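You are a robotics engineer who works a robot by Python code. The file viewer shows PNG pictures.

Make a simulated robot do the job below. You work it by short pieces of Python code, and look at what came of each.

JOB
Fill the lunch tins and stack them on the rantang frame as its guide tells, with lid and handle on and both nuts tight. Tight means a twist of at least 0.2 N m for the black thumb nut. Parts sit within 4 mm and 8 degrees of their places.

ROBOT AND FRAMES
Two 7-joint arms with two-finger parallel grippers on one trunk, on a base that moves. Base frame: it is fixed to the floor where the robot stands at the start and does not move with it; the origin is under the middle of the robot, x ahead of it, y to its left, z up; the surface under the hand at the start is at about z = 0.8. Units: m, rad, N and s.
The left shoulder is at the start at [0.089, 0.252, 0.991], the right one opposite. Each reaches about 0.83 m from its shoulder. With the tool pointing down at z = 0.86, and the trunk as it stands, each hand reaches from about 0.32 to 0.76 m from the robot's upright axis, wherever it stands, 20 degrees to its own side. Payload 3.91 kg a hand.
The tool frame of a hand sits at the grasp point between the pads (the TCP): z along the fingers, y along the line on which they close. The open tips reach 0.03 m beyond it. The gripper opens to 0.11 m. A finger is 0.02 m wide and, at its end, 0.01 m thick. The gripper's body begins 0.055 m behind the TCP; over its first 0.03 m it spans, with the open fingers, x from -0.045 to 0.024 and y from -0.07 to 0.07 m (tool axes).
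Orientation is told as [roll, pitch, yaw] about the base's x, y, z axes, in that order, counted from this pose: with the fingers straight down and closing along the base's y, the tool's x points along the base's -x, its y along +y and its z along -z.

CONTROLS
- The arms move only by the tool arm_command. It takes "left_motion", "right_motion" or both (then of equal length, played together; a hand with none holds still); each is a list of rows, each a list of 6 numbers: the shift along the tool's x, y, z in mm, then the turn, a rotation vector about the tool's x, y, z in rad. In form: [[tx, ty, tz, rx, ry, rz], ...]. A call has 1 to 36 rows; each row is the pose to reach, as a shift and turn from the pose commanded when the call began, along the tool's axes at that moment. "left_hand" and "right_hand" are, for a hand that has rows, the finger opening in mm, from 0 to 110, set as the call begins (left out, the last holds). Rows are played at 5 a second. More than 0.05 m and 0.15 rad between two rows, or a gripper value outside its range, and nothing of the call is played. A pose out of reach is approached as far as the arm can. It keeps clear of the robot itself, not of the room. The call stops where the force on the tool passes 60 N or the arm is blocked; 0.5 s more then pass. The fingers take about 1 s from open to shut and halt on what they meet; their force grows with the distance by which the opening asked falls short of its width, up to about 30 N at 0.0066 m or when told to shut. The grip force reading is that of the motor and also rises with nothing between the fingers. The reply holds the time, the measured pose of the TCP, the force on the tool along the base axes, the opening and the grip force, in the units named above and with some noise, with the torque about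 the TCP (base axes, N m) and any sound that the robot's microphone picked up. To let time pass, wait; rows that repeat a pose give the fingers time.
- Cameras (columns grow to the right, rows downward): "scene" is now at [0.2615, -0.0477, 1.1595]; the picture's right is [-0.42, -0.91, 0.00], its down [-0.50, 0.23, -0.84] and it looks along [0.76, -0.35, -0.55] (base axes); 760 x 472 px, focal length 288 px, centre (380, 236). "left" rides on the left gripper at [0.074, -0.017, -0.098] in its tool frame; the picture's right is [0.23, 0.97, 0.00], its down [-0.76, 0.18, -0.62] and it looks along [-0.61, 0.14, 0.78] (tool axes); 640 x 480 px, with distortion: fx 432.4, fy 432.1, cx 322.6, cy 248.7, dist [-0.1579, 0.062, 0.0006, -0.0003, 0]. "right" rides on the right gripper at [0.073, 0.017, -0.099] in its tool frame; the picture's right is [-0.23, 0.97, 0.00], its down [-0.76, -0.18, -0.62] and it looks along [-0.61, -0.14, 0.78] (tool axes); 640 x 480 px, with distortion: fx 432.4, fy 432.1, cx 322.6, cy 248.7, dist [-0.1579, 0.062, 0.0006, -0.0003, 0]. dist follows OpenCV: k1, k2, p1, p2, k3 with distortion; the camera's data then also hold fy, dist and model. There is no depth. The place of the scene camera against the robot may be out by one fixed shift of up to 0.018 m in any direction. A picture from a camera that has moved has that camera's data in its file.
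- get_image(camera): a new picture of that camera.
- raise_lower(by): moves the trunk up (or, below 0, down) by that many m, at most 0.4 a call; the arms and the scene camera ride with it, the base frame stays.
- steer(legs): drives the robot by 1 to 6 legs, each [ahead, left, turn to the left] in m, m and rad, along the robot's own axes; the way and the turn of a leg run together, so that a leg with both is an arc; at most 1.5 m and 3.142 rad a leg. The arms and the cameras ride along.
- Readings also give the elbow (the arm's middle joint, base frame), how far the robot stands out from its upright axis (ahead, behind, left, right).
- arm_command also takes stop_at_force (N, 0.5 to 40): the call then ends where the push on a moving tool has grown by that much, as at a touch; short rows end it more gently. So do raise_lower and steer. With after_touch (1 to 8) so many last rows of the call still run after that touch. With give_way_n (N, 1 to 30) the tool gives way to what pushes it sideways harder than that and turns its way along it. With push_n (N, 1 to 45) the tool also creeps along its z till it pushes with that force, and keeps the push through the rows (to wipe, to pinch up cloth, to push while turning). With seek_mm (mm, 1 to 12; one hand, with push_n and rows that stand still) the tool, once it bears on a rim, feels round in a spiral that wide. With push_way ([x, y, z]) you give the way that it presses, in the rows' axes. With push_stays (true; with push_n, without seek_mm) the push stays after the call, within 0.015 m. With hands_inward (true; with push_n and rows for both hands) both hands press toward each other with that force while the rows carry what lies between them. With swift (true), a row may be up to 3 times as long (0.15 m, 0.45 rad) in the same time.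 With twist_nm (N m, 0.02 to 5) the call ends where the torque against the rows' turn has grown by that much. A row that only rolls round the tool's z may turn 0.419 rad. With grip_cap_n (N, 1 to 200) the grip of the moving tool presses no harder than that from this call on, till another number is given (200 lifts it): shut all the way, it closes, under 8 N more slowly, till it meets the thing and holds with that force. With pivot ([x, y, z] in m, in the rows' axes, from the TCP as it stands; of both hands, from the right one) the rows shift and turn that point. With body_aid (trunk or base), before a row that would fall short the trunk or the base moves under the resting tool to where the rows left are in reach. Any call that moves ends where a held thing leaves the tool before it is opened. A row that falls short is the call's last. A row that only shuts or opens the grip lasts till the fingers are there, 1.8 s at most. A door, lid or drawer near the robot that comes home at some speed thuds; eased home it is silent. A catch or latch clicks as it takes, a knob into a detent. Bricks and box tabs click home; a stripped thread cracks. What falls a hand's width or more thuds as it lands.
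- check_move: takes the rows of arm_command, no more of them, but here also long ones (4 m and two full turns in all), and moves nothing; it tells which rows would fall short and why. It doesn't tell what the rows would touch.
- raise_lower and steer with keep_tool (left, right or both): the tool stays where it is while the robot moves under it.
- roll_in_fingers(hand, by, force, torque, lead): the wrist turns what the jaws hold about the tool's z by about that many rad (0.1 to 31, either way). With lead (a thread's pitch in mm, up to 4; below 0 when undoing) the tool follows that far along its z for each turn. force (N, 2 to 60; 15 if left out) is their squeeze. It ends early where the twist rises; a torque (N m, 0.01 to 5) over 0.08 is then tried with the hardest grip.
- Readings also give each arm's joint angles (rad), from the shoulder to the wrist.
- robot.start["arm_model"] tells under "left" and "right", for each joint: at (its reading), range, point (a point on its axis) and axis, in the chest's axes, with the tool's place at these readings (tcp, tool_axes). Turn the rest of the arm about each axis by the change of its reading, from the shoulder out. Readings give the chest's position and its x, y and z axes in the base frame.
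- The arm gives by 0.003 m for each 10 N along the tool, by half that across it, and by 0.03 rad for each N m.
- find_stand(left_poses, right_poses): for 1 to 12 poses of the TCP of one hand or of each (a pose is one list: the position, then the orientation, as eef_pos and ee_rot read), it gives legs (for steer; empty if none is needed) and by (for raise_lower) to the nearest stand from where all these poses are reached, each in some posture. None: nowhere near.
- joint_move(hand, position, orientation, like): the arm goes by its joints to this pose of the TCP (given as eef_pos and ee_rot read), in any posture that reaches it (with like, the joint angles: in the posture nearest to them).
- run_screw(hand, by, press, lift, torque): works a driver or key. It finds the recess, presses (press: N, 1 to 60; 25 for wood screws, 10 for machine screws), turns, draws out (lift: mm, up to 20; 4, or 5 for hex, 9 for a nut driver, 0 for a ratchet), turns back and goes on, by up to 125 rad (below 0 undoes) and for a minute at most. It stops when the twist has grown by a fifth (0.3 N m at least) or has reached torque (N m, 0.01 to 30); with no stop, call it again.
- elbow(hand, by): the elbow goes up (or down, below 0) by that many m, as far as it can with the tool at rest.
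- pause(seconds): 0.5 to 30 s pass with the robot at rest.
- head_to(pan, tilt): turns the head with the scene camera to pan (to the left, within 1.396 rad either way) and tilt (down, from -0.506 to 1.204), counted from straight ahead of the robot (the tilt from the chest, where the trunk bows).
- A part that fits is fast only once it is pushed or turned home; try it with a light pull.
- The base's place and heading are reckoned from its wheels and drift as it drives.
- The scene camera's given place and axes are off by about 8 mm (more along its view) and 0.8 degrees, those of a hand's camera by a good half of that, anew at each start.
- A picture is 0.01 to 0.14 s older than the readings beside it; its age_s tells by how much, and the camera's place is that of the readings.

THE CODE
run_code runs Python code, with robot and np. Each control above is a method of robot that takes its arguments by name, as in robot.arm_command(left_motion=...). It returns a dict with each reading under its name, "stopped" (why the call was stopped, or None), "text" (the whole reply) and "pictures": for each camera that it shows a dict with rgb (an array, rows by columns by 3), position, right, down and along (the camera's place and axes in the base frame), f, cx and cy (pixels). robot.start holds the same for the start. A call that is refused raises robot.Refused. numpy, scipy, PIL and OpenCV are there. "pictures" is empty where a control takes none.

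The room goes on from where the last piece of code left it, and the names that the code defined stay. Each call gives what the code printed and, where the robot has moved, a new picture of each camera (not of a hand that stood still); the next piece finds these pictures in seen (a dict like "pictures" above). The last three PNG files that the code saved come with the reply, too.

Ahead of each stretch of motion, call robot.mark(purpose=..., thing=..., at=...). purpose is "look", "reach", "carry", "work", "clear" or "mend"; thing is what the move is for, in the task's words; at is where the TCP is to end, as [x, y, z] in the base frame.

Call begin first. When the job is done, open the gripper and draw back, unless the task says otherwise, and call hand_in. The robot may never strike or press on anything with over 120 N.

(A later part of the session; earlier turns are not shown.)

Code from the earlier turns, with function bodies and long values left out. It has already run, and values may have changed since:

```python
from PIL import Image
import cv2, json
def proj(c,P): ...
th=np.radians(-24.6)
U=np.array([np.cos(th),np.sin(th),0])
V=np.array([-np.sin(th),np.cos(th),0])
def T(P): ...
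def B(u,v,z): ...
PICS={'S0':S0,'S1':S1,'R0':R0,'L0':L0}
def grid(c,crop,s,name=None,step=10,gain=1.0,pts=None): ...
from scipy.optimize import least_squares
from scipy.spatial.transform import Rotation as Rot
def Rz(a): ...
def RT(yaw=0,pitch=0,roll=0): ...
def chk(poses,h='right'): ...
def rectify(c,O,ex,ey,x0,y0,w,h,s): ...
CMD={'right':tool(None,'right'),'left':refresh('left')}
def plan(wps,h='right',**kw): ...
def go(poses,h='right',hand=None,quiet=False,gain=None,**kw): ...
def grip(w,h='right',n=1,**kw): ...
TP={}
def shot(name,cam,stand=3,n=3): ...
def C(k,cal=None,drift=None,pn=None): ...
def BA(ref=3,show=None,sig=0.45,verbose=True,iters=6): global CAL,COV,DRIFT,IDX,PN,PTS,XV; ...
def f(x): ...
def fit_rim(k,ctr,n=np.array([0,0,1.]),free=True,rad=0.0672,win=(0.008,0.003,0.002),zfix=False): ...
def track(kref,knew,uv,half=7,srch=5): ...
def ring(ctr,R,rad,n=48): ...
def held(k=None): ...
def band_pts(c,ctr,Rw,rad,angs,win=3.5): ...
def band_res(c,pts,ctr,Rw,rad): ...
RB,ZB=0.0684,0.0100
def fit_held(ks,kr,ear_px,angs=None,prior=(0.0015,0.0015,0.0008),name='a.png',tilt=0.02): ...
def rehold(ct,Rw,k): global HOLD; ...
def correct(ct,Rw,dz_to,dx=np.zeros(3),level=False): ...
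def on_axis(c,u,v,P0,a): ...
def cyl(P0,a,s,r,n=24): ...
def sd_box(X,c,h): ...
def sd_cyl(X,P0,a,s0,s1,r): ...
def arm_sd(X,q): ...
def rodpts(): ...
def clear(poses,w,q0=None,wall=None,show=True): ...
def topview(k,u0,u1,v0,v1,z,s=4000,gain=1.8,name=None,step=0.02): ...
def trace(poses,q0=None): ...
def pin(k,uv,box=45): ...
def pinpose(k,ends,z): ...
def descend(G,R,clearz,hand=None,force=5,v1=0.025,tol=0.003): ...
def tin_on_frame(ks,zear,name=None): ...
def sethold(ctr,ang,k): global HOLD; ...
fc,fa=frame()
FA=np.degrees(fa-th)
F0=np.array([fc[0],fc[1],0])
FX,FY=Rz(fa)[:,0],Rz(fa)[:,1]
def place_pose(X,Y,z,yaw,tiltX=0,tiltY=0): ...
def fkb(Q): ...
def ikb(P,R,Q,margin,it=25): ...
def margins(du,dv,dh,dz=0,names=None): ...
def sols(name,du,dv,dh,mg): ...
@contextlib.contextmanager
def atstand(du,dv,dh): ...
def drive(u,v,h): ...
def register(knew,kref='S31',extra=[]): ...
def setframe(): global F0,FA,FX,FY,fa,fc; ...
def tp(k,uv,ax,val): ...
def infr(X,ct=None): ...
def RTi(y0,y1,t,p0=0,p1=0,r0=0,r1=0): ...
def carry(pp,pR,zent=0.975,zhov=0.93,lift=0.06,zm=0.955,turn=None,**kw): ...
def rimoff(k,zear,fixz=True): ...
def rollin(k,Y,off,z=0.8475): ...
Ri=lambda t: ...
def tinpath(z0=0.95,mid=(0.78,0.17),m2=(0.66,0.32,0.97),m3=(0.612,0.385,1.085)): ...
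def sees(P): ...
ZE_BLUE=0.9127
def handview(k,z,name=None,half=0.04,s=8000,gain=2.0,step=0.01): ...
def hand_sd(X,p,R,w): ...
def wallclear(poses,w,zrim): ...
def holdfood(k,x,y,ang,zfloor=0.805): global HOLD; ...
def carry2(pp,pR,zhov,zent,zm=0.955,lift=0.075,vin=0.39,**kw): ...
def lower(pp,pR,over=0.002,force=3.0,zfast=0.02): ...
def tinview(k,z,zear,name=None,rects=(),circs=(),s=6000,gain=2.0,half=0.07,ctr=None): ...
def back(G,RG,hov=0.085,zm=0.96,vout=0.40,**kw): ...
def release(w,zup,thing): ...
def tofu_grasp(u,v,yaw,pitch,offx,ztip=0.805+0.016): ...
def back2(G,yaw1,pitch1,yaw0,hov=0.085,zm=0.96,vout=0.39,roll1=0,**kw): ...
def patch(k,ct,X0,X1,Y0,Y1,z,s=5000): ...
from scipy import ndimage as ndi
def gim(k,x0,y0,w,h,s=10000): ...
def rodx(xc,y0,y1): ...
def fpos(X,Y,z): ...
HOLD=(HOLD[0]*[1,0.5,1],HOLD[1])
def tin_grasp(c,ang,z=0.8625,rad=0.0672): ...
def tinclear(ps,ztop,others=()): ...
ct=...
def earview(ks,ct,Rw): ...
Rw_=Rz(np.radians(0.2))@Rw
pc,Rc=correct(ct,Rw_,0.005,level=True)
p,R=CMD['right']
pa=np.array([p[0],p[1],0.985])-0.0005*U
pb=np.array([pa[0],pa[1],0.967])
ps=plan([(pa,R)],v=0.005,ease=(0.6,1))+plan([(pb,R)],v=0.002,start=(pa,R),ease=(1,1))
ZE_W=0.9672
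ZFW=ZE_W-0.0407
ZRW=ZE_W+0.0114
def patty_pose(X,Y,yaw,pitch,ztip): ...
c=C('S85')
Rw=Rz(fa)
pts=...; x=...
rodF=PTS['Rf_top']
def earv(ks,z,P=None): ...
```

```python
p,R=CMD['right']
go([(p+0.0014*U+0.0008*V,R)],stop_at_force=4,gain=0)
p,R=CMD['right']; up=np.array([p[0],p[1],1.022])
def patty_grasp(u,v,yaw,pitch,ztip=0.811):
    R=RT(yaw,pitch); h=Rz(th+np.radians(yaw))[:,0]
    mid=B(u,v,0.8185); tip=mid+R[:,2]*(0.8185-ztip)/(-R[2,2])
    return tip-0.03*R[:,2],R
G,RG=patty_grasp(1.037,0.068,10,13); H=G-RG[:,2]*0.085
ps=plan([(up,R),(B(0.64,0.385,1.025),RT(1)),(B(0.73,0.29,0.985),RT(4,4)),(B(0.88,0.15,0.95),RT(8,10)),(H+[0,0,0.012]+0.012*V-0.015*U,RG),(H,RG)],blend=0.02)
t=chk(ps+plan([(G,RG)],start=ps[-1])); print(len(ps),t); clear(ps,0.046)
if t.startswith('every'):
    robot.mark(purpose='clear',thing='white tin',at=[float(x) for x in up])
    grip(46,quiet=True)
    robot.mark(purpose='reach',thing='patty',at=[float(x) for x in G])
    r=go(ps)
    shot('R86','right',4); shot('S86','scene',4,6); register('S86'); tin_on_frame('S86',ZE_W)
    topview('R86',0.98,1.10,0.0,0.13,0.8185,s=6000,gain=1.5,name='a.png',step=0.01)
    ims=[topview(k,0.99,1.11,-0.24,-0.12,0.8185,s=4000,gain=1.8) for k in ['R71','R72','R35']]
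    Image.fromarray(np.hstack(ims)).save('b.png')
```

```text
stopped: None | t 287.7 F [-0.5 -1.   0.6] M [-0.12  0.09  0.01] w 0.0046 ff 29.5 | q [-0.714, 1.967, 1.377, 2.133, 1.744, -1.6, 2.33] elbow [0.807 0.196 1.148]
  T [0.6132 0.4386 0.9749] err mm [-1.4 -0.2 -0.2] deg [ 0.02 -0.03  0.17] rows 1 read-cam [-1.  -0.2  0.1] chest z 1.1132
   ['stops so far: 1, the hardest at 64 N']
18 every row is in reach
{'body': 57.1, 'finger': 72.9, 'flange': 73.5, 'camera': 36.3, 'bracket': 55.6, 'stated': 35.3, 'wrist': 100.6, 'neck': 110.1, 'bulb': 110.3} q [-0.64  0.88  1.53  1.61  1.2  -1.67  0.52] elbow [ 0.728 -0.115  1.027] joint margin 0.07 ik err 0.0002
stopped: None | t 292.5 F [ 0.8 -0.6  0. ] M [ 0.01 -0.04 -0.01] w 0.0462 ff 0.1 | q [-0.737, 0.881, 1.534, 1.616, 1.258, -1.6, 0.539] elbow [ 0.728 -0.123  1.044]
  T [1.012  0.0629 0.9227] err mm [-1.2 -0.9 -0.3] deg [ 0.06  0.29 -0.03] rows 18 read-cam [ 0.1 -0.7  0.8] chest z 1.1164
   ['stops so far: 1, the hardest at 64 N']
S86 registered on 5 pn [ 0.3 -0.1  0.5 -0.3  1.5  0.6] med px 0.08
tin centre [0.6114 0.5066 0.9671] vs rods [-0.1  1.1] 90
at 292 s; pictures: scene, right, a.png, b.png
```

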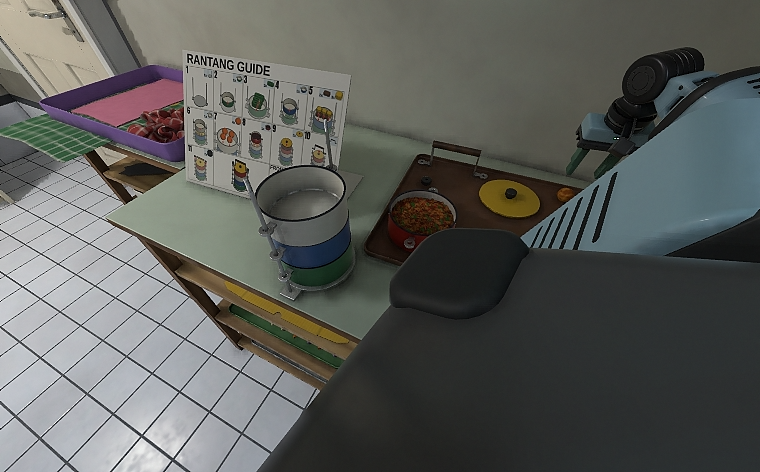

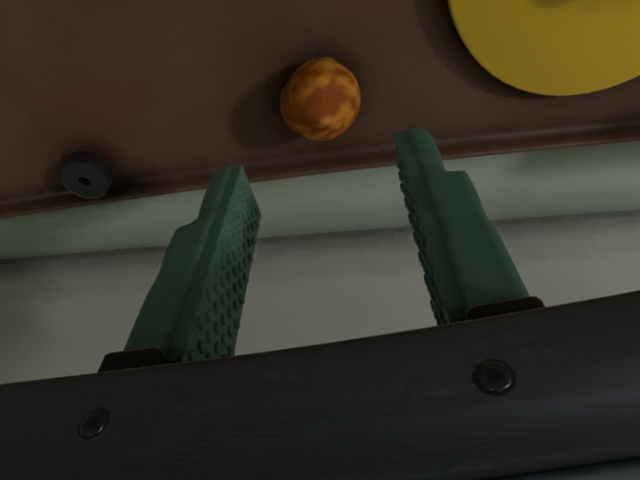

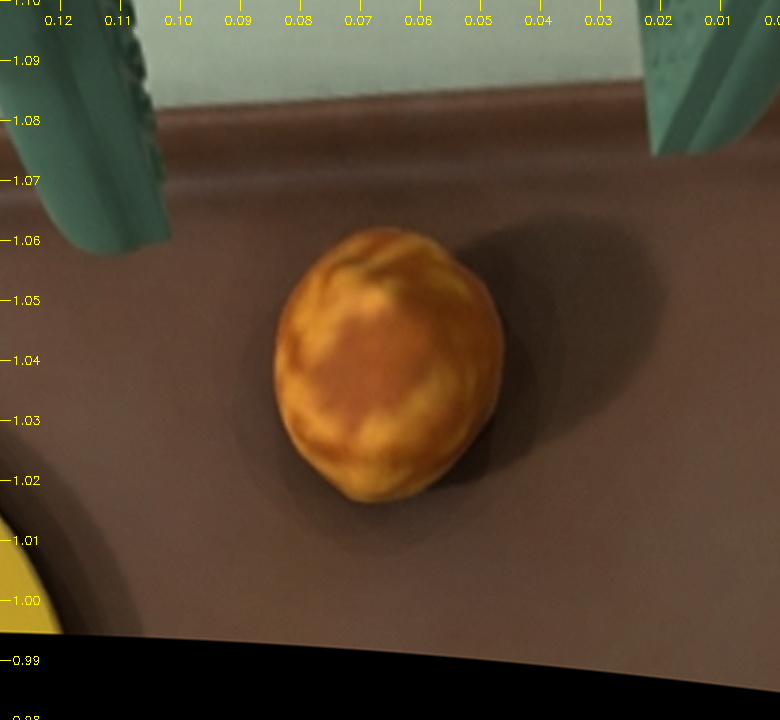

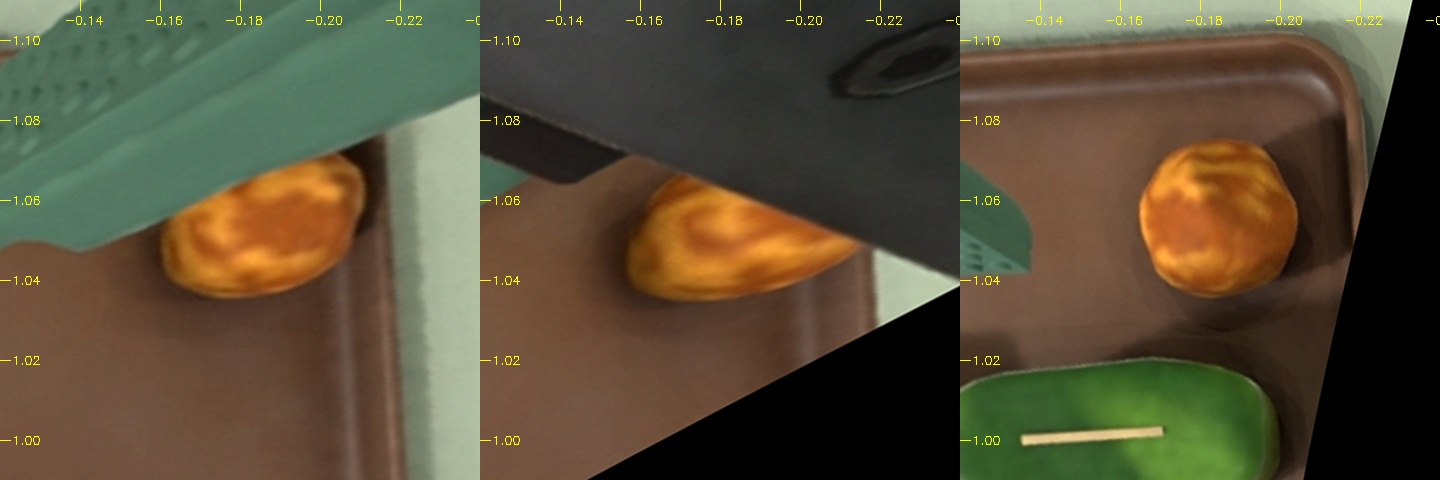

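```python
G,RG=patty_grasp(1.0392,0.0652,10,13)
r=descend(G,RG,0.028,force=3)
def blob(k,P,z=None,rad=0.03,name=None):
    """middle of the orange patty's outline near P, as a ray; returns the point at height z and the outline"""
    c=C(k); im=c['rgb'].astype(np.float32); uv=proj(c,P)[0]
    m=((im[...,0]-im[...,2])>0.62*im[...,0])&(im[...,0]>25)&(im[...,0]>im[...,1]*1.15)
    m=cv2.morphologyEx(m.astype(np.uint8),cv2.MORPH_OPEN,np.ones((3,3),np.uint8))
    lab,n=ndi.label(m); l=lab[int(uv[1]),int(uv[0])]; mm=ndi.binary_fill_holes(lab==l).astype(np.uint8)
    cn=max(cv2.findContours(mm,cv2.RETR_EXTERNAL,cv2.CHAIN_APPROX_NONE)[0],key=len)[:,0,:].astype(float)
    return cn
if r is not None and not r['stopped']:
    shot('R87','right',4)
    r=grip(22,grip_cap_n=5,n=2)
    shot('R88','right',4)
    a=topview('R87',1.0,1.08,0.025,0.105,0.8185,s=7000,gain=1.6,step=0.01); b=topview('R88',1.0,1.08,0.025,0.105,0.8185,s=7000,gain=1.6,step=0.01)
    Image.fromarray(np.hstack([a,b])).save('a.png'); print(T(TP['R88'][0]))
```

```text
stopped: None | t 295.7 F [-0.6 -0.8  0.1] M [ 0.01 -0.04 -0.03] w 0.0462 ff 0.0 | q [-0.639, 0.897, 1.288, 1.484, 1.204, -1.398, 0.497] elbow [ 0.73  -0.11   1.024]
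  T [1.0336 0.0641 0.8393] err mm [-0.6 -0.2 -1. ] deg [ 0.24 -0.06 -0.07] rows 6 read-cam [-0.1 -0.4 -0.5] chest z 1.1164
   ['stops so far: 1, the hardest at 64 N']
stopped: None | t 296.8 F [ 0.2 -0.6 -0.4] M [0.01 0.02 0.  ] w 0.0352 ff 3.1 | q [-0.639, 0.897, 1.288, 1.484, 1.204, -1.398, 0.496] elbow [ 0.73  -0.11   1.024]
  T [1.0338 0.0641 0.8392] err mm [-0.5 -0.3 -1. ] deg [ 0.24 -0.07 -0.05] rows 2 read-cam [-0.1 -0.4 -0.5] chest z 1.1164
   ['stops so far: 1, the hardest at 64 N']
[1.0338 0.0641 0.8392]
at 297 s; pictures: scene, right, a.png
```

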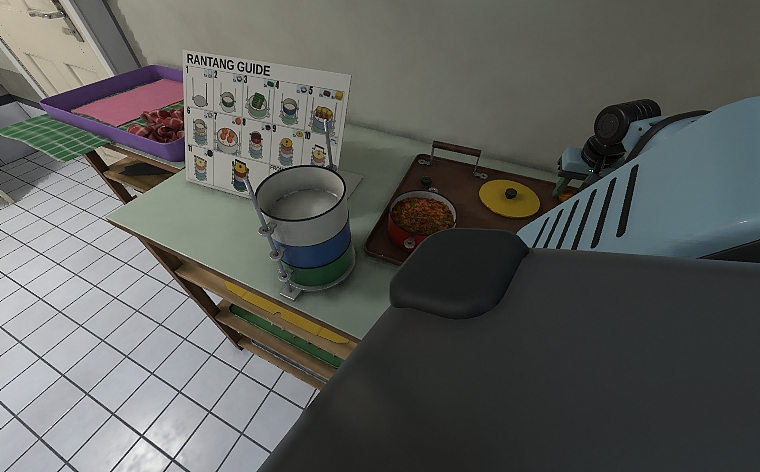

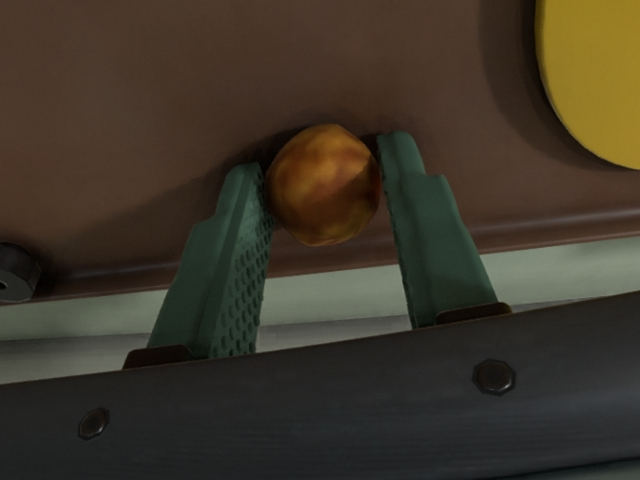

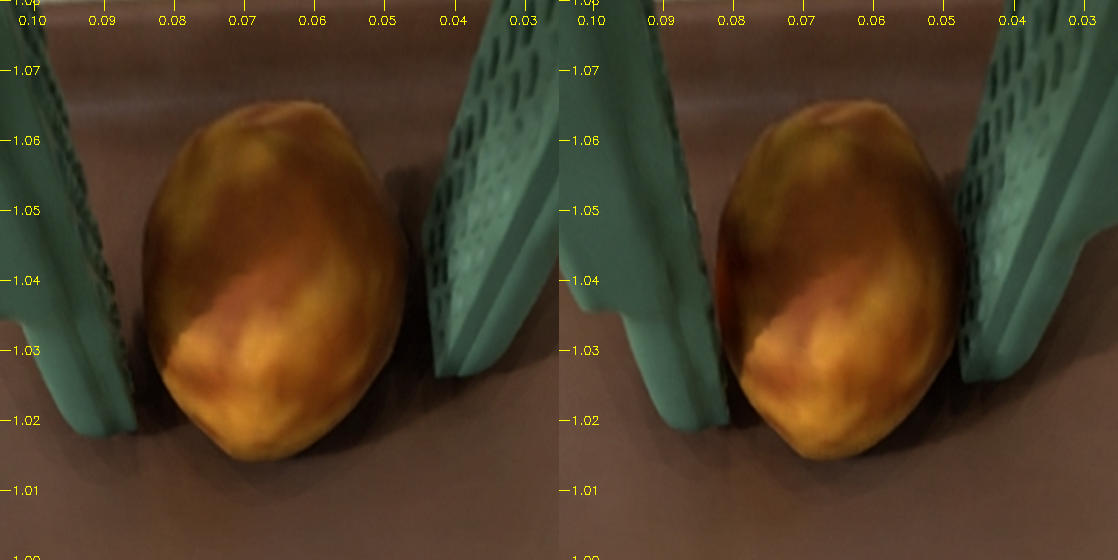

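```python
im=gim('R3',0.085,0.118,0.09,0.09).astype(float)
Image.fromarray(np.clip(im*1.2,0,255).astype(np.uint8)).save('a.png')
g=im.mean(2)
L=rodx(88,230,400); R_=rodx(795,340,470); print(L,R_)
red=im[...,0]-im[...,1]-np.abs(im[...,1]-im[...,2])*2.0
lab,n=ndi.label(red>35)
for i in range(1,n+1):
    m=lab==i
    if m.sum()>400:
        ys,xs=np.nonzero(m); w_=red[m]-35
        print(i,'x',round((xs*w_).sum()/w_.sum(),1),'y',round((ys*w_).sum()/w_.sum(),1),m.sum())
sethold(B(1.0395,0.0650,0.805),10,'R88')
pp,pR=place_pose(0.024+0.001,0.024+0.0008,ZFW,45)
def carry3(pp,pR,zhov=1.028,zent=1.035,**kw):
    p,R=CMD['right']; a=T(p); b=T(pp); rv=Rot.from_matrix(pR@R.T).as_rotvec()
    Ri=lambda t:Rot.from_rotvec(rv*t).as_matrix()@R
    hov=pp+[0,0,zhov-pp[2]]
    wps=[(np.array([p[0],p[1],p[2]+0.075]),R),(B(0.86,max(0.17,a[1]+0.1),0.955),Ri(0.45)),(B(0.68,0.33,zent-0.02),Ri(0.92)),(B(0.615,0.41,zent),pR),(B(0.612+0.5*(b[0]-0.612),0.47,zent),pR),(hov,pR)]
    return plan(wps,blend=0.025,**kw)
ps=carry3(pp,pR); t=chk(ps); print(len(ps),t); clear(ps+plan([(pp,pR)],start=ps[-1],v=0.005),0.042)
for q_,(a_,b_) in zip(trace(ps),ps): print(T(a_),q_.round(2))
```

```text
[np.float64(86.9), np.float64(86.7), np.float64(86.1)] [np.float64(792.1), np.float64(791.1), np.float64(790.8)]
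1 x 370.8 y 509.9 1397
2 x 562.9 y 544.8 1402
4 x 317.8 y 636.8 878
5 x 510.9 y 675.5 980
in hand [ 2.1 -0.2 34.6]
22 every row is in reach
{'body': 18.0, 'finger': 30.2, 'flange': 42.1, 'camera': 24.3, 'bracket': 33.2, 'stated': -2.7, 'wrist': 67.7, 'neck': 66.7, 'bulb': 53.5} q [-0.86  2.12  1.44  1.94  1.46 -1.55  1.53] elbow [0.787 0.248 1.143] joint margin 0.05 ik err 0.0
[1.0343 0.0643 0.8535] [-0.65  0.9   1.33  1.49  1.21 -1.43  0.5 ]
[1.0343 0.0643 0.8801] [-0.68  0.91  1.4   1.51  1.22 -1.49  0.5 ]
[1.0247 0.0702 0.9146] [-0.71  0.91  1.5   1.57  1.24 -1.58  0.51]
[0.9935 0.089  0.9245] [-0.72  0.88  1.52  1.71  1.26 -1.62  0.57]
[0.9616 0.1084 0.9318] [-0.72  0.86  1.53  1.85  1.27 -1.66  0.63]
[0.9297 0.1277 0.9391] [-0.71  0.85  1.53  1.98  1.3  -1.69  0.69]
[0.8978 0.1471 0.9464] [-0.71  0.85  1.54  2.1   1.32 -1.72  0.75]
[0.8663 0.1669 0.9538] [-0.71  0.86  1.55  2.2   1.35 -1.75  0.83]
[0.8374 0.1901 0.9625] [-0.7   0.91  1.55  2.28  1.39 -1.78  0.91]
[0.8099 0.2146 0.9717] [-0.69  0.99  1.56  2.35  1.43 -1.81  1.01]
[0.7823 0.2391 0.9809] [-0.68  1.08  1.56  2.4   1.48 -1.82  1.11]
[0.7547 0.2636 0.9901] [-0.67  1.18  1.56  2.44  1.52 -1.83  1.22]
[0.7272 0.2881 0.9993] [-0.66  1.31  1.56  2.46  1.57 -1.83  1.33]
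[0.6996 0.3126 1.0085] [-0.66  1.44  1.56  2.47  1.61 -1.82  1.43]
[0.6734 0.3387 1.017 ] [-0.65  1.58  1.56  2.45  1.64 -1.81  1.52]
[0.6496 0.3674 1.0244] [-0.66  1.72  1.55  2.4   1.66 -1.79  1.6 ]
[0.6264 0.3966 1.0315] [-0.66  1.85  1.55  2.34  1.67 -1.77  1.65]
[0.6178 0.4328 1.035 ] [-0.68  1.96  1.54  2.23  1.65 -1.75  1.64]
[0.6227 0.4704 1.0342] [-0.71  2.04  1.52  2.1   1.61 -1.72  1.59]
[0.6274 0.4984 1.0315] [-0.73  2.09  1.51  2.    1.59 -1.7   1.54]
[0.6307 0.517  1.0292] [-0.74  2.13  1.5   1.93  1.57 -1.68  1.5 ]
[0.6324 0.5263 1.028 ] [-0.75  2.15  1.5   1.9   1.56 -1.68  1.49]
at 297 s; pictures: scene, a.png
```

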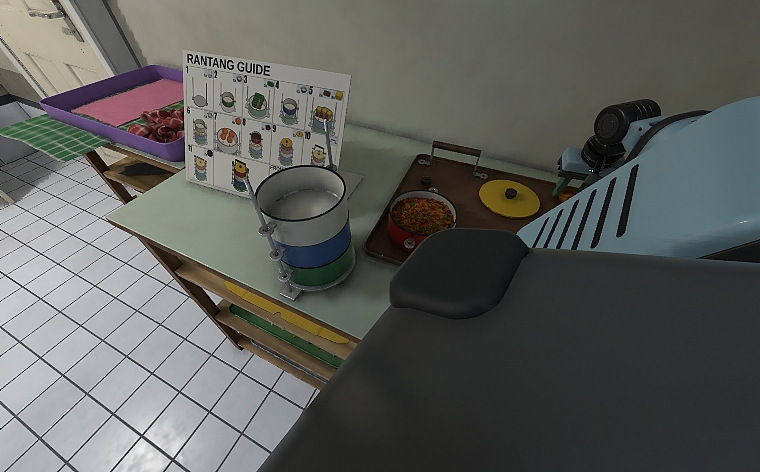

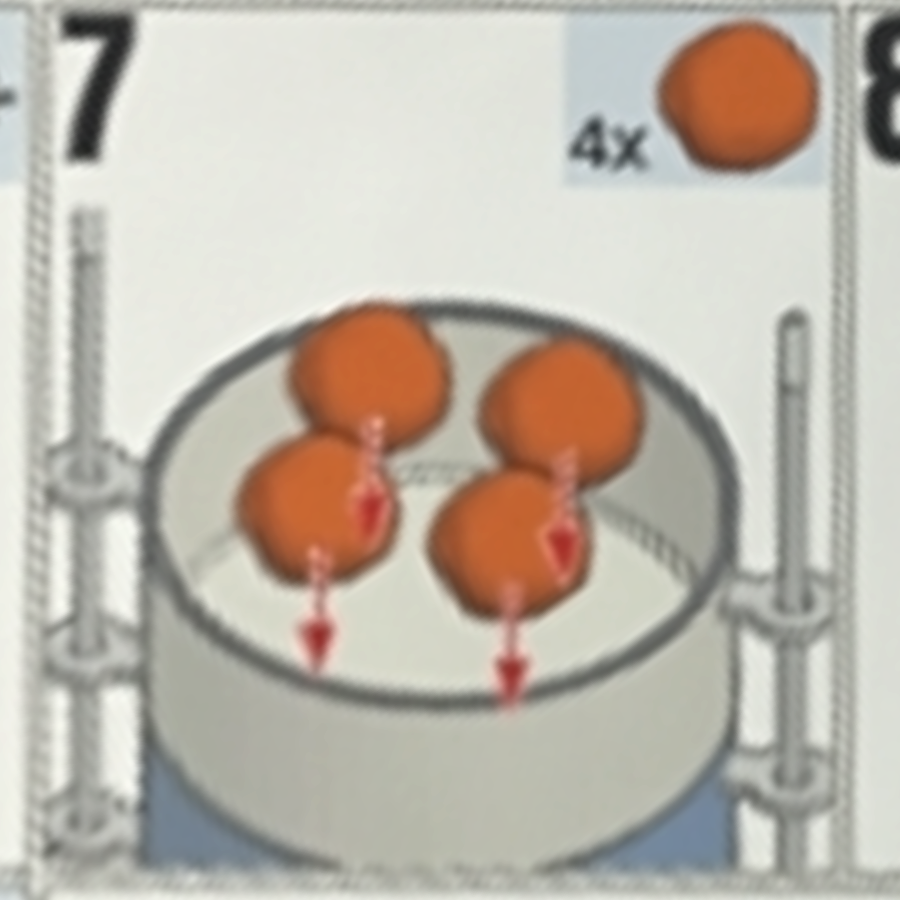

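```python
PQ=0.0236; PAT=[(sx*PQ,sy*PQ,0.019) for sx in (1,-1) for sy in (1,-1)]
pp,pR=place_pose(PQ+0.001,PQ+0.0008,ZFW,35)
ps=[CMD['right']]+carry3(pp,pR); t=chk(ps); print(len(ps),t); clear(ps+plan([(pp,pR)],start=ps[-1],v=0.005),0.042); print(wallclear([(pp,pR)],0.042,ZRW))
def rimW(k): 
    ct,_,_=fit_rim(k,np.array([fc[0],fc[1],ZE_W+0.0083]),free=False,win=(0.004,0.002),zfix=True); return ct
if t.startswith('every'):
    robot.mark(purpose='carry',thing='patty',at=[float(x) for x in pp])
    r=go(ps)
    shot('R89','right',4); ct=rimW('R89'); print(infr(ct),infr(held('R89')[0],ct))
    Image.fromarray(np.hstack([PICS[k]['rgb'][80:280,220:420] for k in ['R88','R89']])).resize((1200,600),Image.BICUBIC).save('a.png')
```

```text
23 every row is in reach
{'body': 28.4, 'finger': 32.8, 'flange': 46.2, 'camera': 5.0, 'bracket': 14.2, 'stated': 7.9, 'wrist': 63.4, 'neck': 66.9, 'bulb': 51.7} q [-0.85  2.15  1.43  1.93  1.46 -1.59  1.71] elbow [0.783 0.255 1.145] joint margin 0.05 ik err 0.0
6.1
stopped: None | t 301.9 F [ 0.3  0.1 -0.1] M [-0.02 -0.02 -0.02] w 0.0318 ff 4.0 | q [-0.686, 2.175, 1.438, 1.88, 1.59, -1.696, 1.67] elbow [0.775 0.256 1.175]
  T [0.6303 0.5264 1.0264] err mm [-1.1 -0.2 -1.6] deg [-0.15 -0.2  -0.2 ] rows 23 read-cam [-0.5  0.7  0.6] chest z 1.1098
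   ['stops so far: 1, the hardest at 64 N']
R89 rim [0.6133 0.5068 0.9755] n [-0.  0.  1.] pts 31 med mm 0.09
[  1.7   1.3 975.5] [ 21.9  22.8 992.2]
at 302 s; pictures: scene, right, a.png
```

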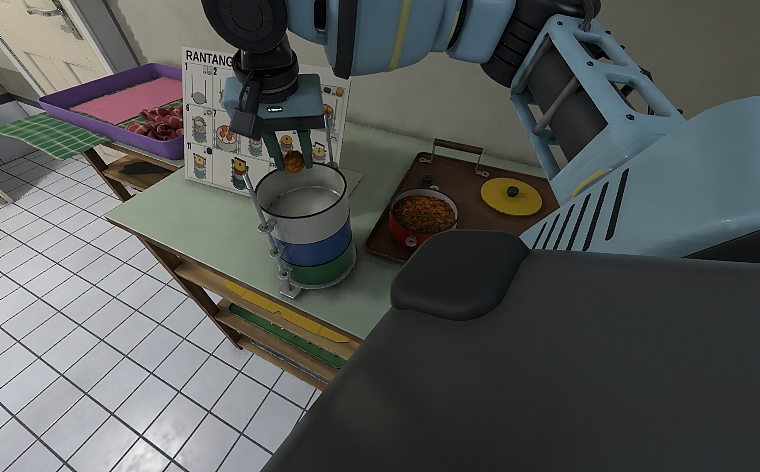

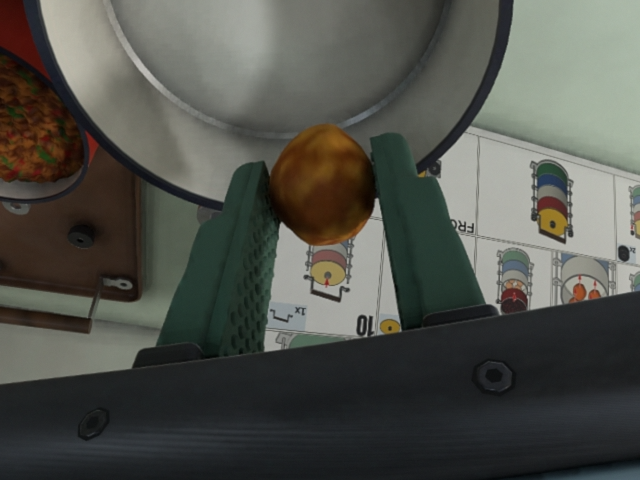

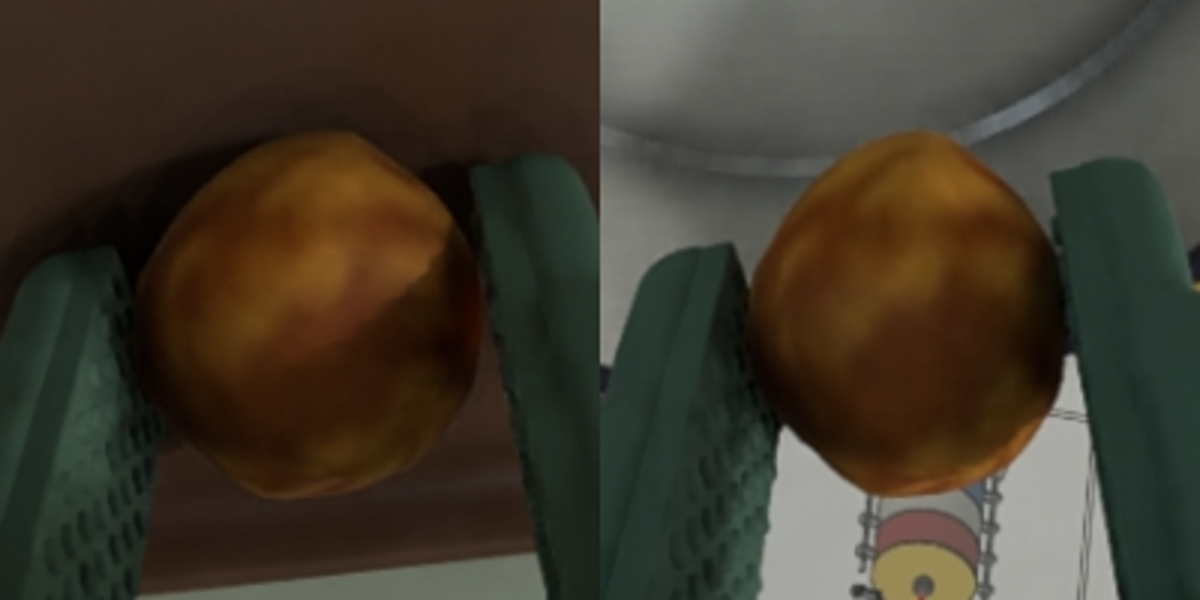

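```python
pp,pR=place_pose(PQ+0.0020,PQ+0.0011,ZFW,40)
clear(plan([(pp,pR)],v=0.005),0.042)
r=lower(pp,pR,over=0.0015,force=2.5)
shot('R90','right',4); ct=rimW('R90'); print(infr(ct),infr(held('R90')[0],ct))
tinview('R90',ZFW+0.0135,ZE_W,'a.png',circs=PAT,ctr=ct,gain=1.6);
```

```text
{'body': 22.5, 'finger': 30.8, 'flange': 43.4, 'camera': 10.8, 'bracket': 22.9, 'stated': 2.1, 'wrist': 65.9, 'neck': 67.3, 'bulb': 53.4} q [-0.79  2.14  1.38  1.94  1.48 -1.56  1.61] elbow [0.784 0.251 1.147] joint margin 0.31 ik err 0.0
stopped: stopped in row 18 (right hand): the force on the tool changed by as much as was asked; the commanded pose now lies on the row's line, as far along as the tool got | t 306.0 F [ 0.2 -0.2 -0.4] M [0. 0. 0.] w 0.0318 ff 3.8 | q [-0.796, 2.142, 1.384, 1.934, 1.482, -1.562, 1.62] elbow [0.787 0.252 1.151]
  T [0.6315 0.5269 0.9615] err mm [-1.2  0.4  2.3] deg [-0.11 -0.19 -0.13] rows 18 read-cam [ 0.5 -0.4  0.7] chest z 1.1108
   ['stops so far: 1, the hardest at 64 N']
R90 rim [0.6136 0.5071 0.9755] n [-0.  0.  1.] pts 22 med mm 0.19
[  2.    1.6 975.5] [ 22.5  23.4 927.3]
at 306 s; pictures: scene, right, a.png
```

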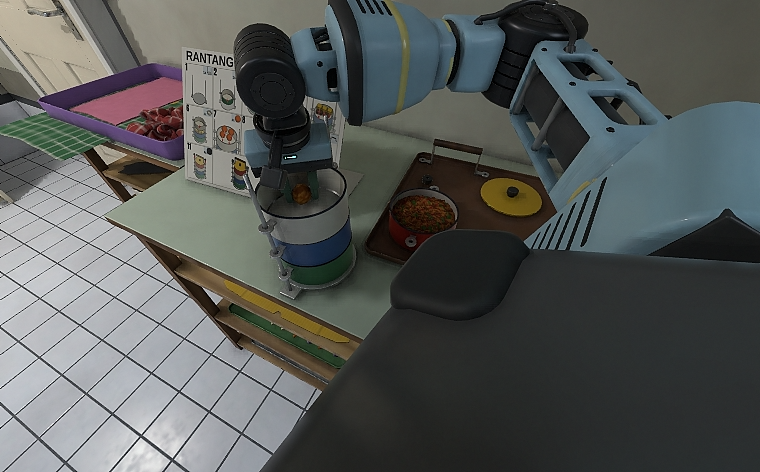

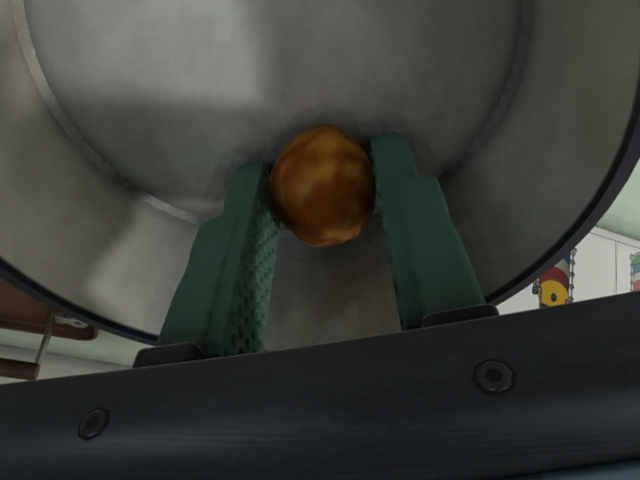

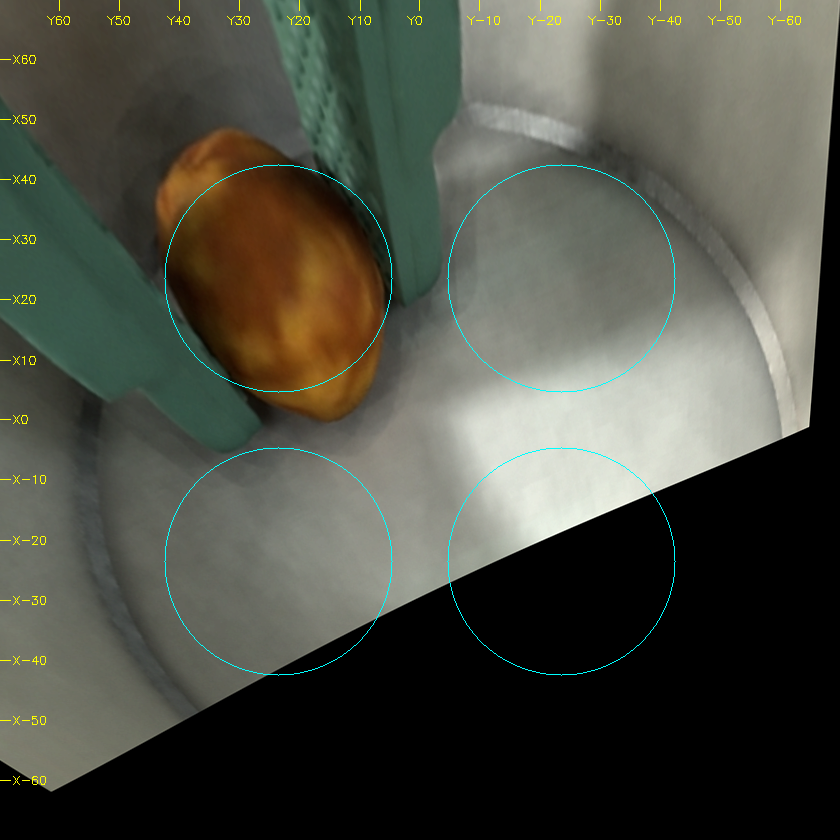

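```python
def release_v(w,zup,thing):
    p,R=CMD['right']; up=np.array([p[0],p[1],zup])
    robot.mark(purpose='clear',thing=thing,at=[float(x) for x in up])
    grip(w,quiet=True)
    return go(plan([(up,R)],v=0.02),quiet=True)
def back3(G,yaw1,pitch1,yaw0,pitch0,hov=0.085,**kw):
    p,R=CMD['right']; a=T(p); b=T(G); RG=RT(yaw1,pitch1); H=G-RG[:,2]*hov
    Ri=lambda t:RTi(yaw0,yaw1,t,pitch0,pitch1)
    wps=[(B(0.5*(a[0]+0.612),min(a[1]-0.03,0.47),a[2]+0.003),R),(B(0.62,0.40,a[2]),R),(B(0.70,0.31,1.0),Ri(0.3)),(B(0.84,max(0.17,b[1]+0.08),0.955),Ri(0.7)),(H+[0,0,0.012]+0.015*V,Ri(0.97)),(H,RG)]
    return plan(wps,blend=0.025,**kw)
r=release_v(42,1.028,'patty')
shot('R91','right',4); ct=rimW('R91')
tinview('R91',ZFW+0.014,ZE_W,'b.png',circs=PAT,ctr=ct,gain=1.6)
G,RG=patty_grasp(0.934,0.059,60,13)
ps=back3(G,60,13,40,13); t=chk(ps+plan([(G,RG)],start=ps[-1])); print(len(ps),t); clear(ps,0.046)
if t.startswith('every'):
    robot.mark(purpose='reach',thing='patty',at=[float(x) for x in G])
    r=go(ps,hand=46)
    shot('R92','right',4)
    topview('R92',0.87,1.0,0.0,0.13,0.8185,s=6000,gain=1.5,name='a.png',step=0.01)
```

```text
R91 rim [0.6133 0.5063 0.9755] n [0. 0. 1.] pts 38 med mm 0.15
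18 every row is in reach
{'body': 38.4, 'finger': 32.1, 'flange': 77.8, 'camera': 48.8, 'bracket': 67.6, 'stated': 33.2, 'wrist': 125.7, 'neck': 122.8, 'bulb': 106.9} q [-0.6   0.63  1.63  1.88  1.39 -1.77 -0.33] elbow [ 0.664 -0.159  0.992] joint margin 0.04 ik err 0.0001
stopped: None | t 312.1 F [ 0.8 -0.1 -0.9] M [-0.    0.01 -0.03] w 0.0458 ff 0.1 | q [-0.672, 0.63, 1.616, 1.878, 1.424, -1.707, -0.319] elbow [ 0.663 -0.169  1.008]
  T [0.9221 0.0382 0.9227] err mm [ 0.2  0.1 -0.3] deg [-0.13  0.29  0.02] rows 18 read-cam [ 0.  -0.3  0.3] chest z 1.1119
   ['stops so far: 1, the hardest at 64 N']
at 312 s; pictures: scene, right, b.png, a.png
```

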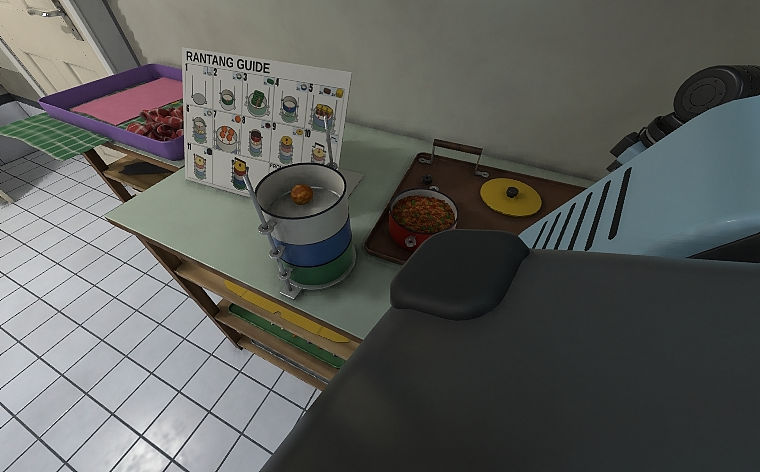

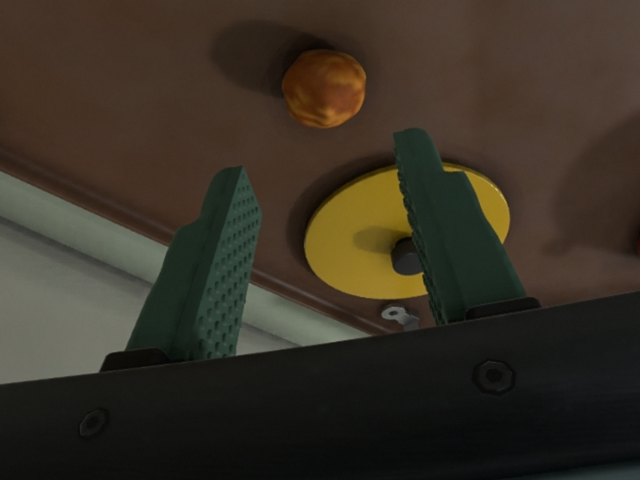

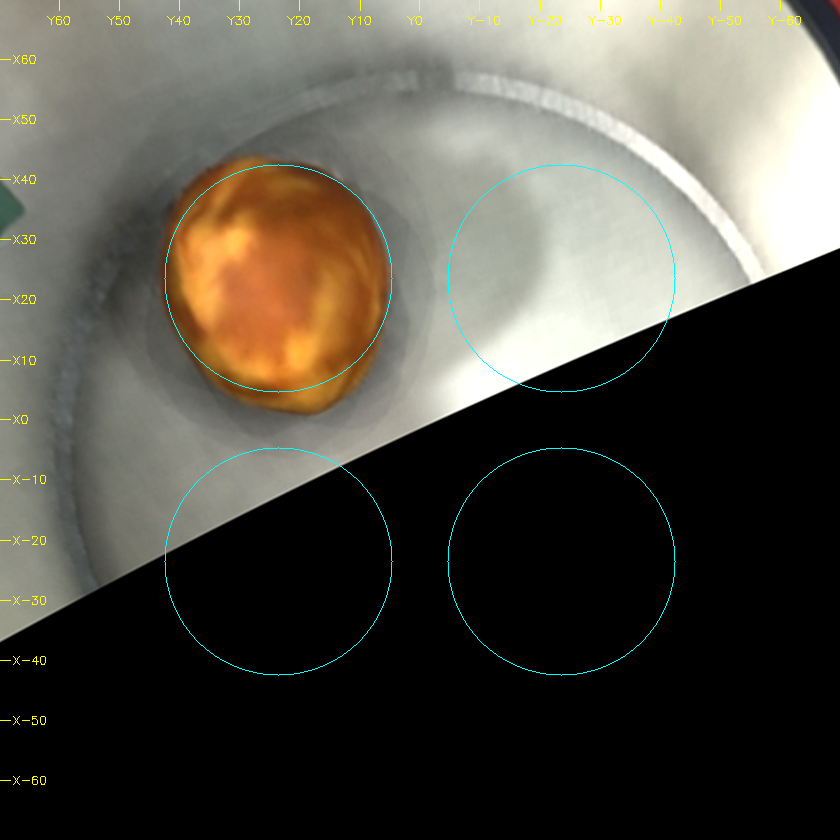

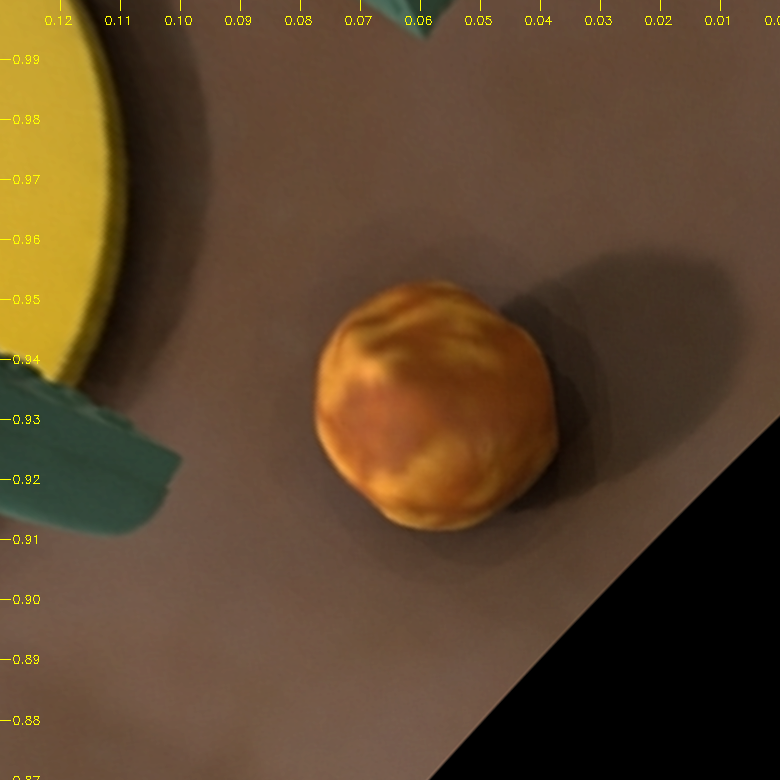

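```python
def take_patty(u,v,yaw,pitch,k):
    G,RG=patty_grasp(u,v,yaw,pitch)
    r=descend(G,RG,0.028,force=3)
    if r is None or r['stopped']: return False
    grip(22,grip_cap_n=5,n=2)
    shot(k,'right',4)
    im=topview(k,u-0.04,u+0.04,v-0.04,v+0.04,0.8185,s=7000,gain=1.6,step=0.01); cv2.circle(im,(280,280),133,(0,255,255),1); Image.fromarray(im).save('a.png')
    return True
ok=take_patty(0.9323,0.0573,60,13,'R93')
```

```text
stopped: None | t 314.9 F [ 0.4 -1.4  0.6] M [0.01 0.   0.  ] w 0.0458 ff 0.0 | q [-0.583, 0.607, 1.379, 1.836, 1.297, -1.536, -0.346] elbow [ 0.654 -0.158  0.982]
  T [0.931  0.0538 0.8403] err mm [1.2 0.8 0.1] deg [ 0.03 -0.13 -0.01] rows 6 read-cam [ 0.2 -0.8 -0.8] chest z 1.1119
   ['stops so far: 1, the hardest at 64 N']
stopped: None | t 316.8 F [0.5 0.4 0.1] M [ 0.02 -0.    0.01] w 0.0314 ff 3.4 | q [-0.583, 0.607, 1.379, 1.838, 1.297, -1.534, -0.344] elbow [ 0.654 -0.158  0.982]
  T [0.9311 0.0538 0.8405] err mm [1.3 0.9 0.2] deg [ 0.08 -0.16 -0.  ] rows 2 read-cam [ 0.1 -0.3 -1.1] chest z 1.1119
   ['stops so far: 1, the hardest at 64 N']
at 317 s; pictures: scene, right, a.png
```

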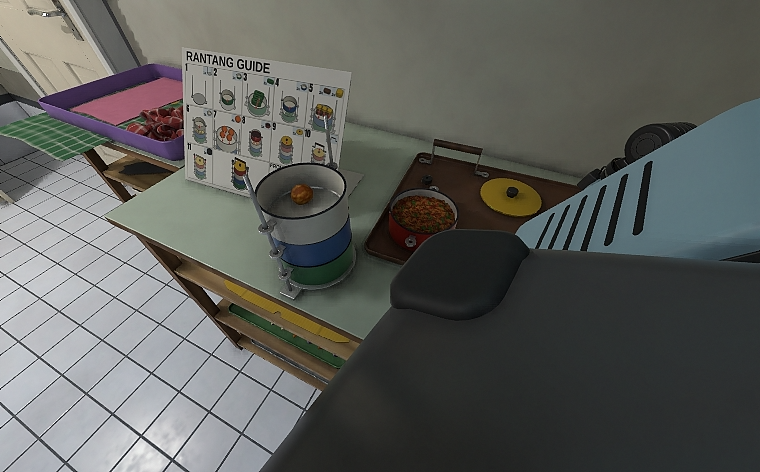

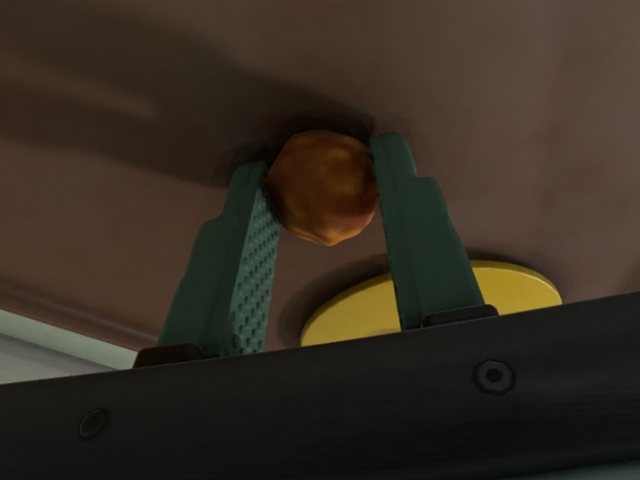

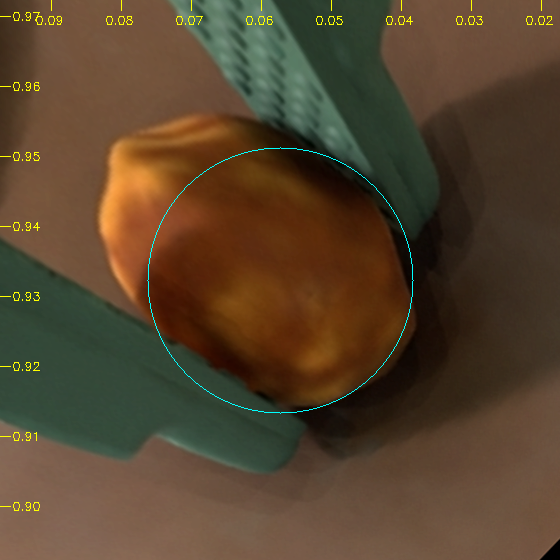

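```python
sethold(B(0.9335,0.0583,0.805),60,'R93')
TW=np.array([0.0016,0.0011]); ZFW=0.927
pp,pR=place_pose(-PQ+TW[0],PQ+TW[1],ZFW,142)
ps=carry3(pp,pR); t=chk(ps); print(len(ps),t); clear(ps+plan([(pp,pR)],start=ps[-1],v=0.005),0.042); print(wallclear([(pp,pR)],0.042,ZRW))
if t.startswith('every'):
    robot.mark(purpose='carry',thing='patty',at=[float(x) for x in pp])
    r=go(ps)
    shot('R94','right',4); ct=rimW('R94'); print(infr(ct),infr(held('R94')[0],ct))
    tinview('R94',ZFW+0.014,ZE_W,'b.png',circs=PAT,ctr=ct,gain=1.6)
```

```text
in hand [ 3.1  0.2 35.7]
21 every row is in reach
{'body': 26.6, 'finger': 34.2, 'flange': 45.5, 'camera': 41.5, 'bracket': 50.1, 'stated': 6.1, 'wrist': 58.6, 'neck': 56.8, 'bulb': 53.4} q [-0.81  2.09  1.4   1.9   1.76 -1.35 -0.26] elbow [0.791 0.238 1.144] joint margin 0.19 ik err 0.0
6.7
stopped: None | t 321.5 F [-0.2  0.4 -0.8] M [-0.02 -0.01  0.01] w 0.0312 ff 3.2 | q [-0.791, 2.114, 1.548, 1.847, 1.819, -1.51, -0.255] elbow [0.789 0.243 1.156]
  T [0.5934 0.527  1.0284] err mm [-0.3 -0.3  0.4] deg [0.01 0.05 0.1 ] rows 21 read-cam [0.1 0.  0.5] chest z 1.1171
   ['stops so far: 1, the hardest at 64 N']
R94 rim [0.6128 0.5068 0.9755] n [0. 0. 1.] pts 31 med mm 0.18
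[  1.2   1.3 975.5] [-23.5  23.1 992.9]
at 321 s; pictures: scene, right, b.png
```

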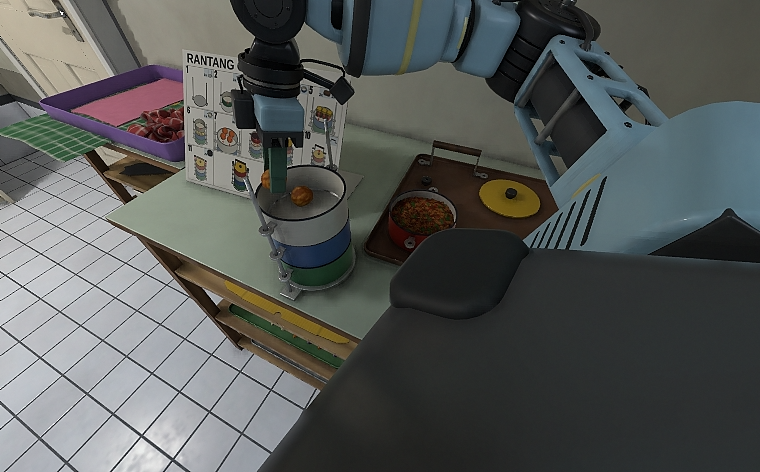

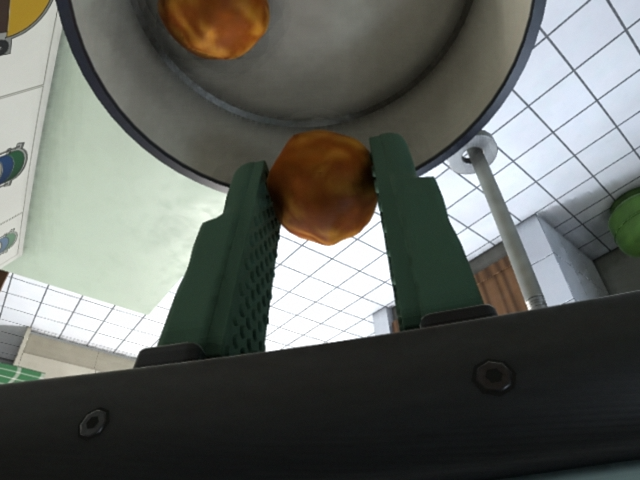

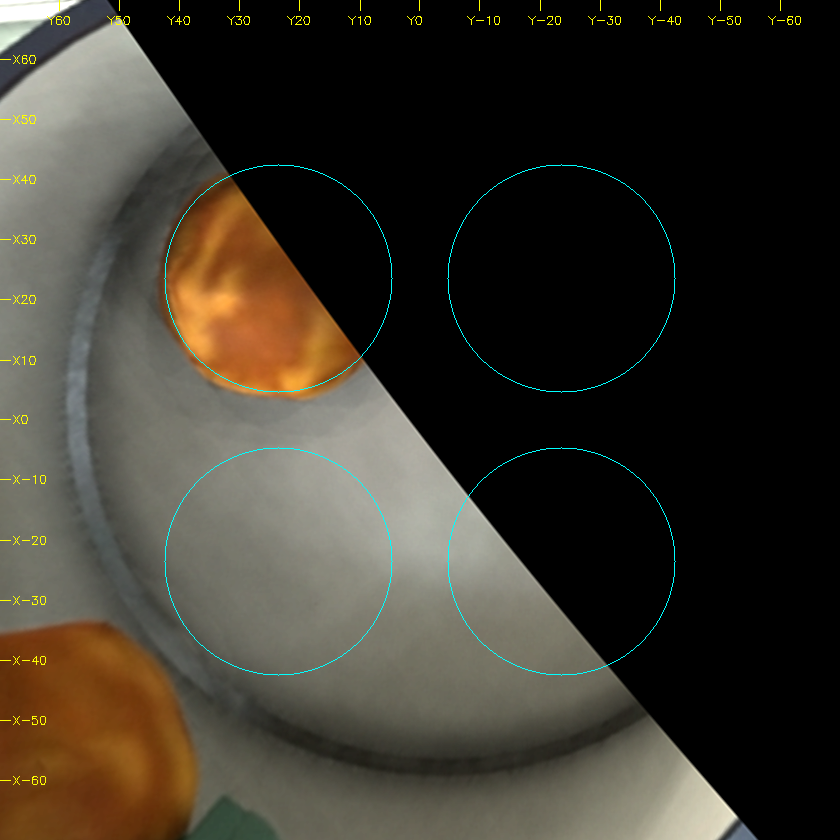

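```python
r=lower(pp,pR,over=0.0015,force=2.5)
shot('R95','right',4); ct=rimW('R95'); e=infr(held('R95')[0],ct); print(infr(ct),e)
if abs(e[2]-927)<2.5 and np.hypot(e[0]+23.6,e[1]-23.6)<2:
    release_v(42,1.028,'patty')
    shot('R96','right',4); ct=rimW('R96')
    tinview('R96',ZFW+0.014,ZE_W,'b.png',circs=PAT,ctr=ct,gain=1.6)
```

```text
stopped: None | t 325.4 F [-0.4  0.6  1.1] M [0.02 0.01 0.02] w 0.0312 ff 3.1 | q [-0.84, 2.093, 1.414, 1.894, 1.742, -1.344, -0.26] elbow [0.79  0.239 1.143]
  T [0.5931 0.527  0.963 ] err mm [-0.6 -0.2  2. ] deg [0.07 0.09 0.12] rows 18 read-cam [ 0.3  0.8 -0.1] chest z 1.116
   ['stops so far: 1, the hardest at 64 N']
R95 rim [0.6107 0.5085 0.9755] n [-0.  0.  1.] pts 21 med mm 0.36
[ -0.9   3.  975.5] [-21.8  21.5 927.5]
at 325 s; pictures: scene, right
```

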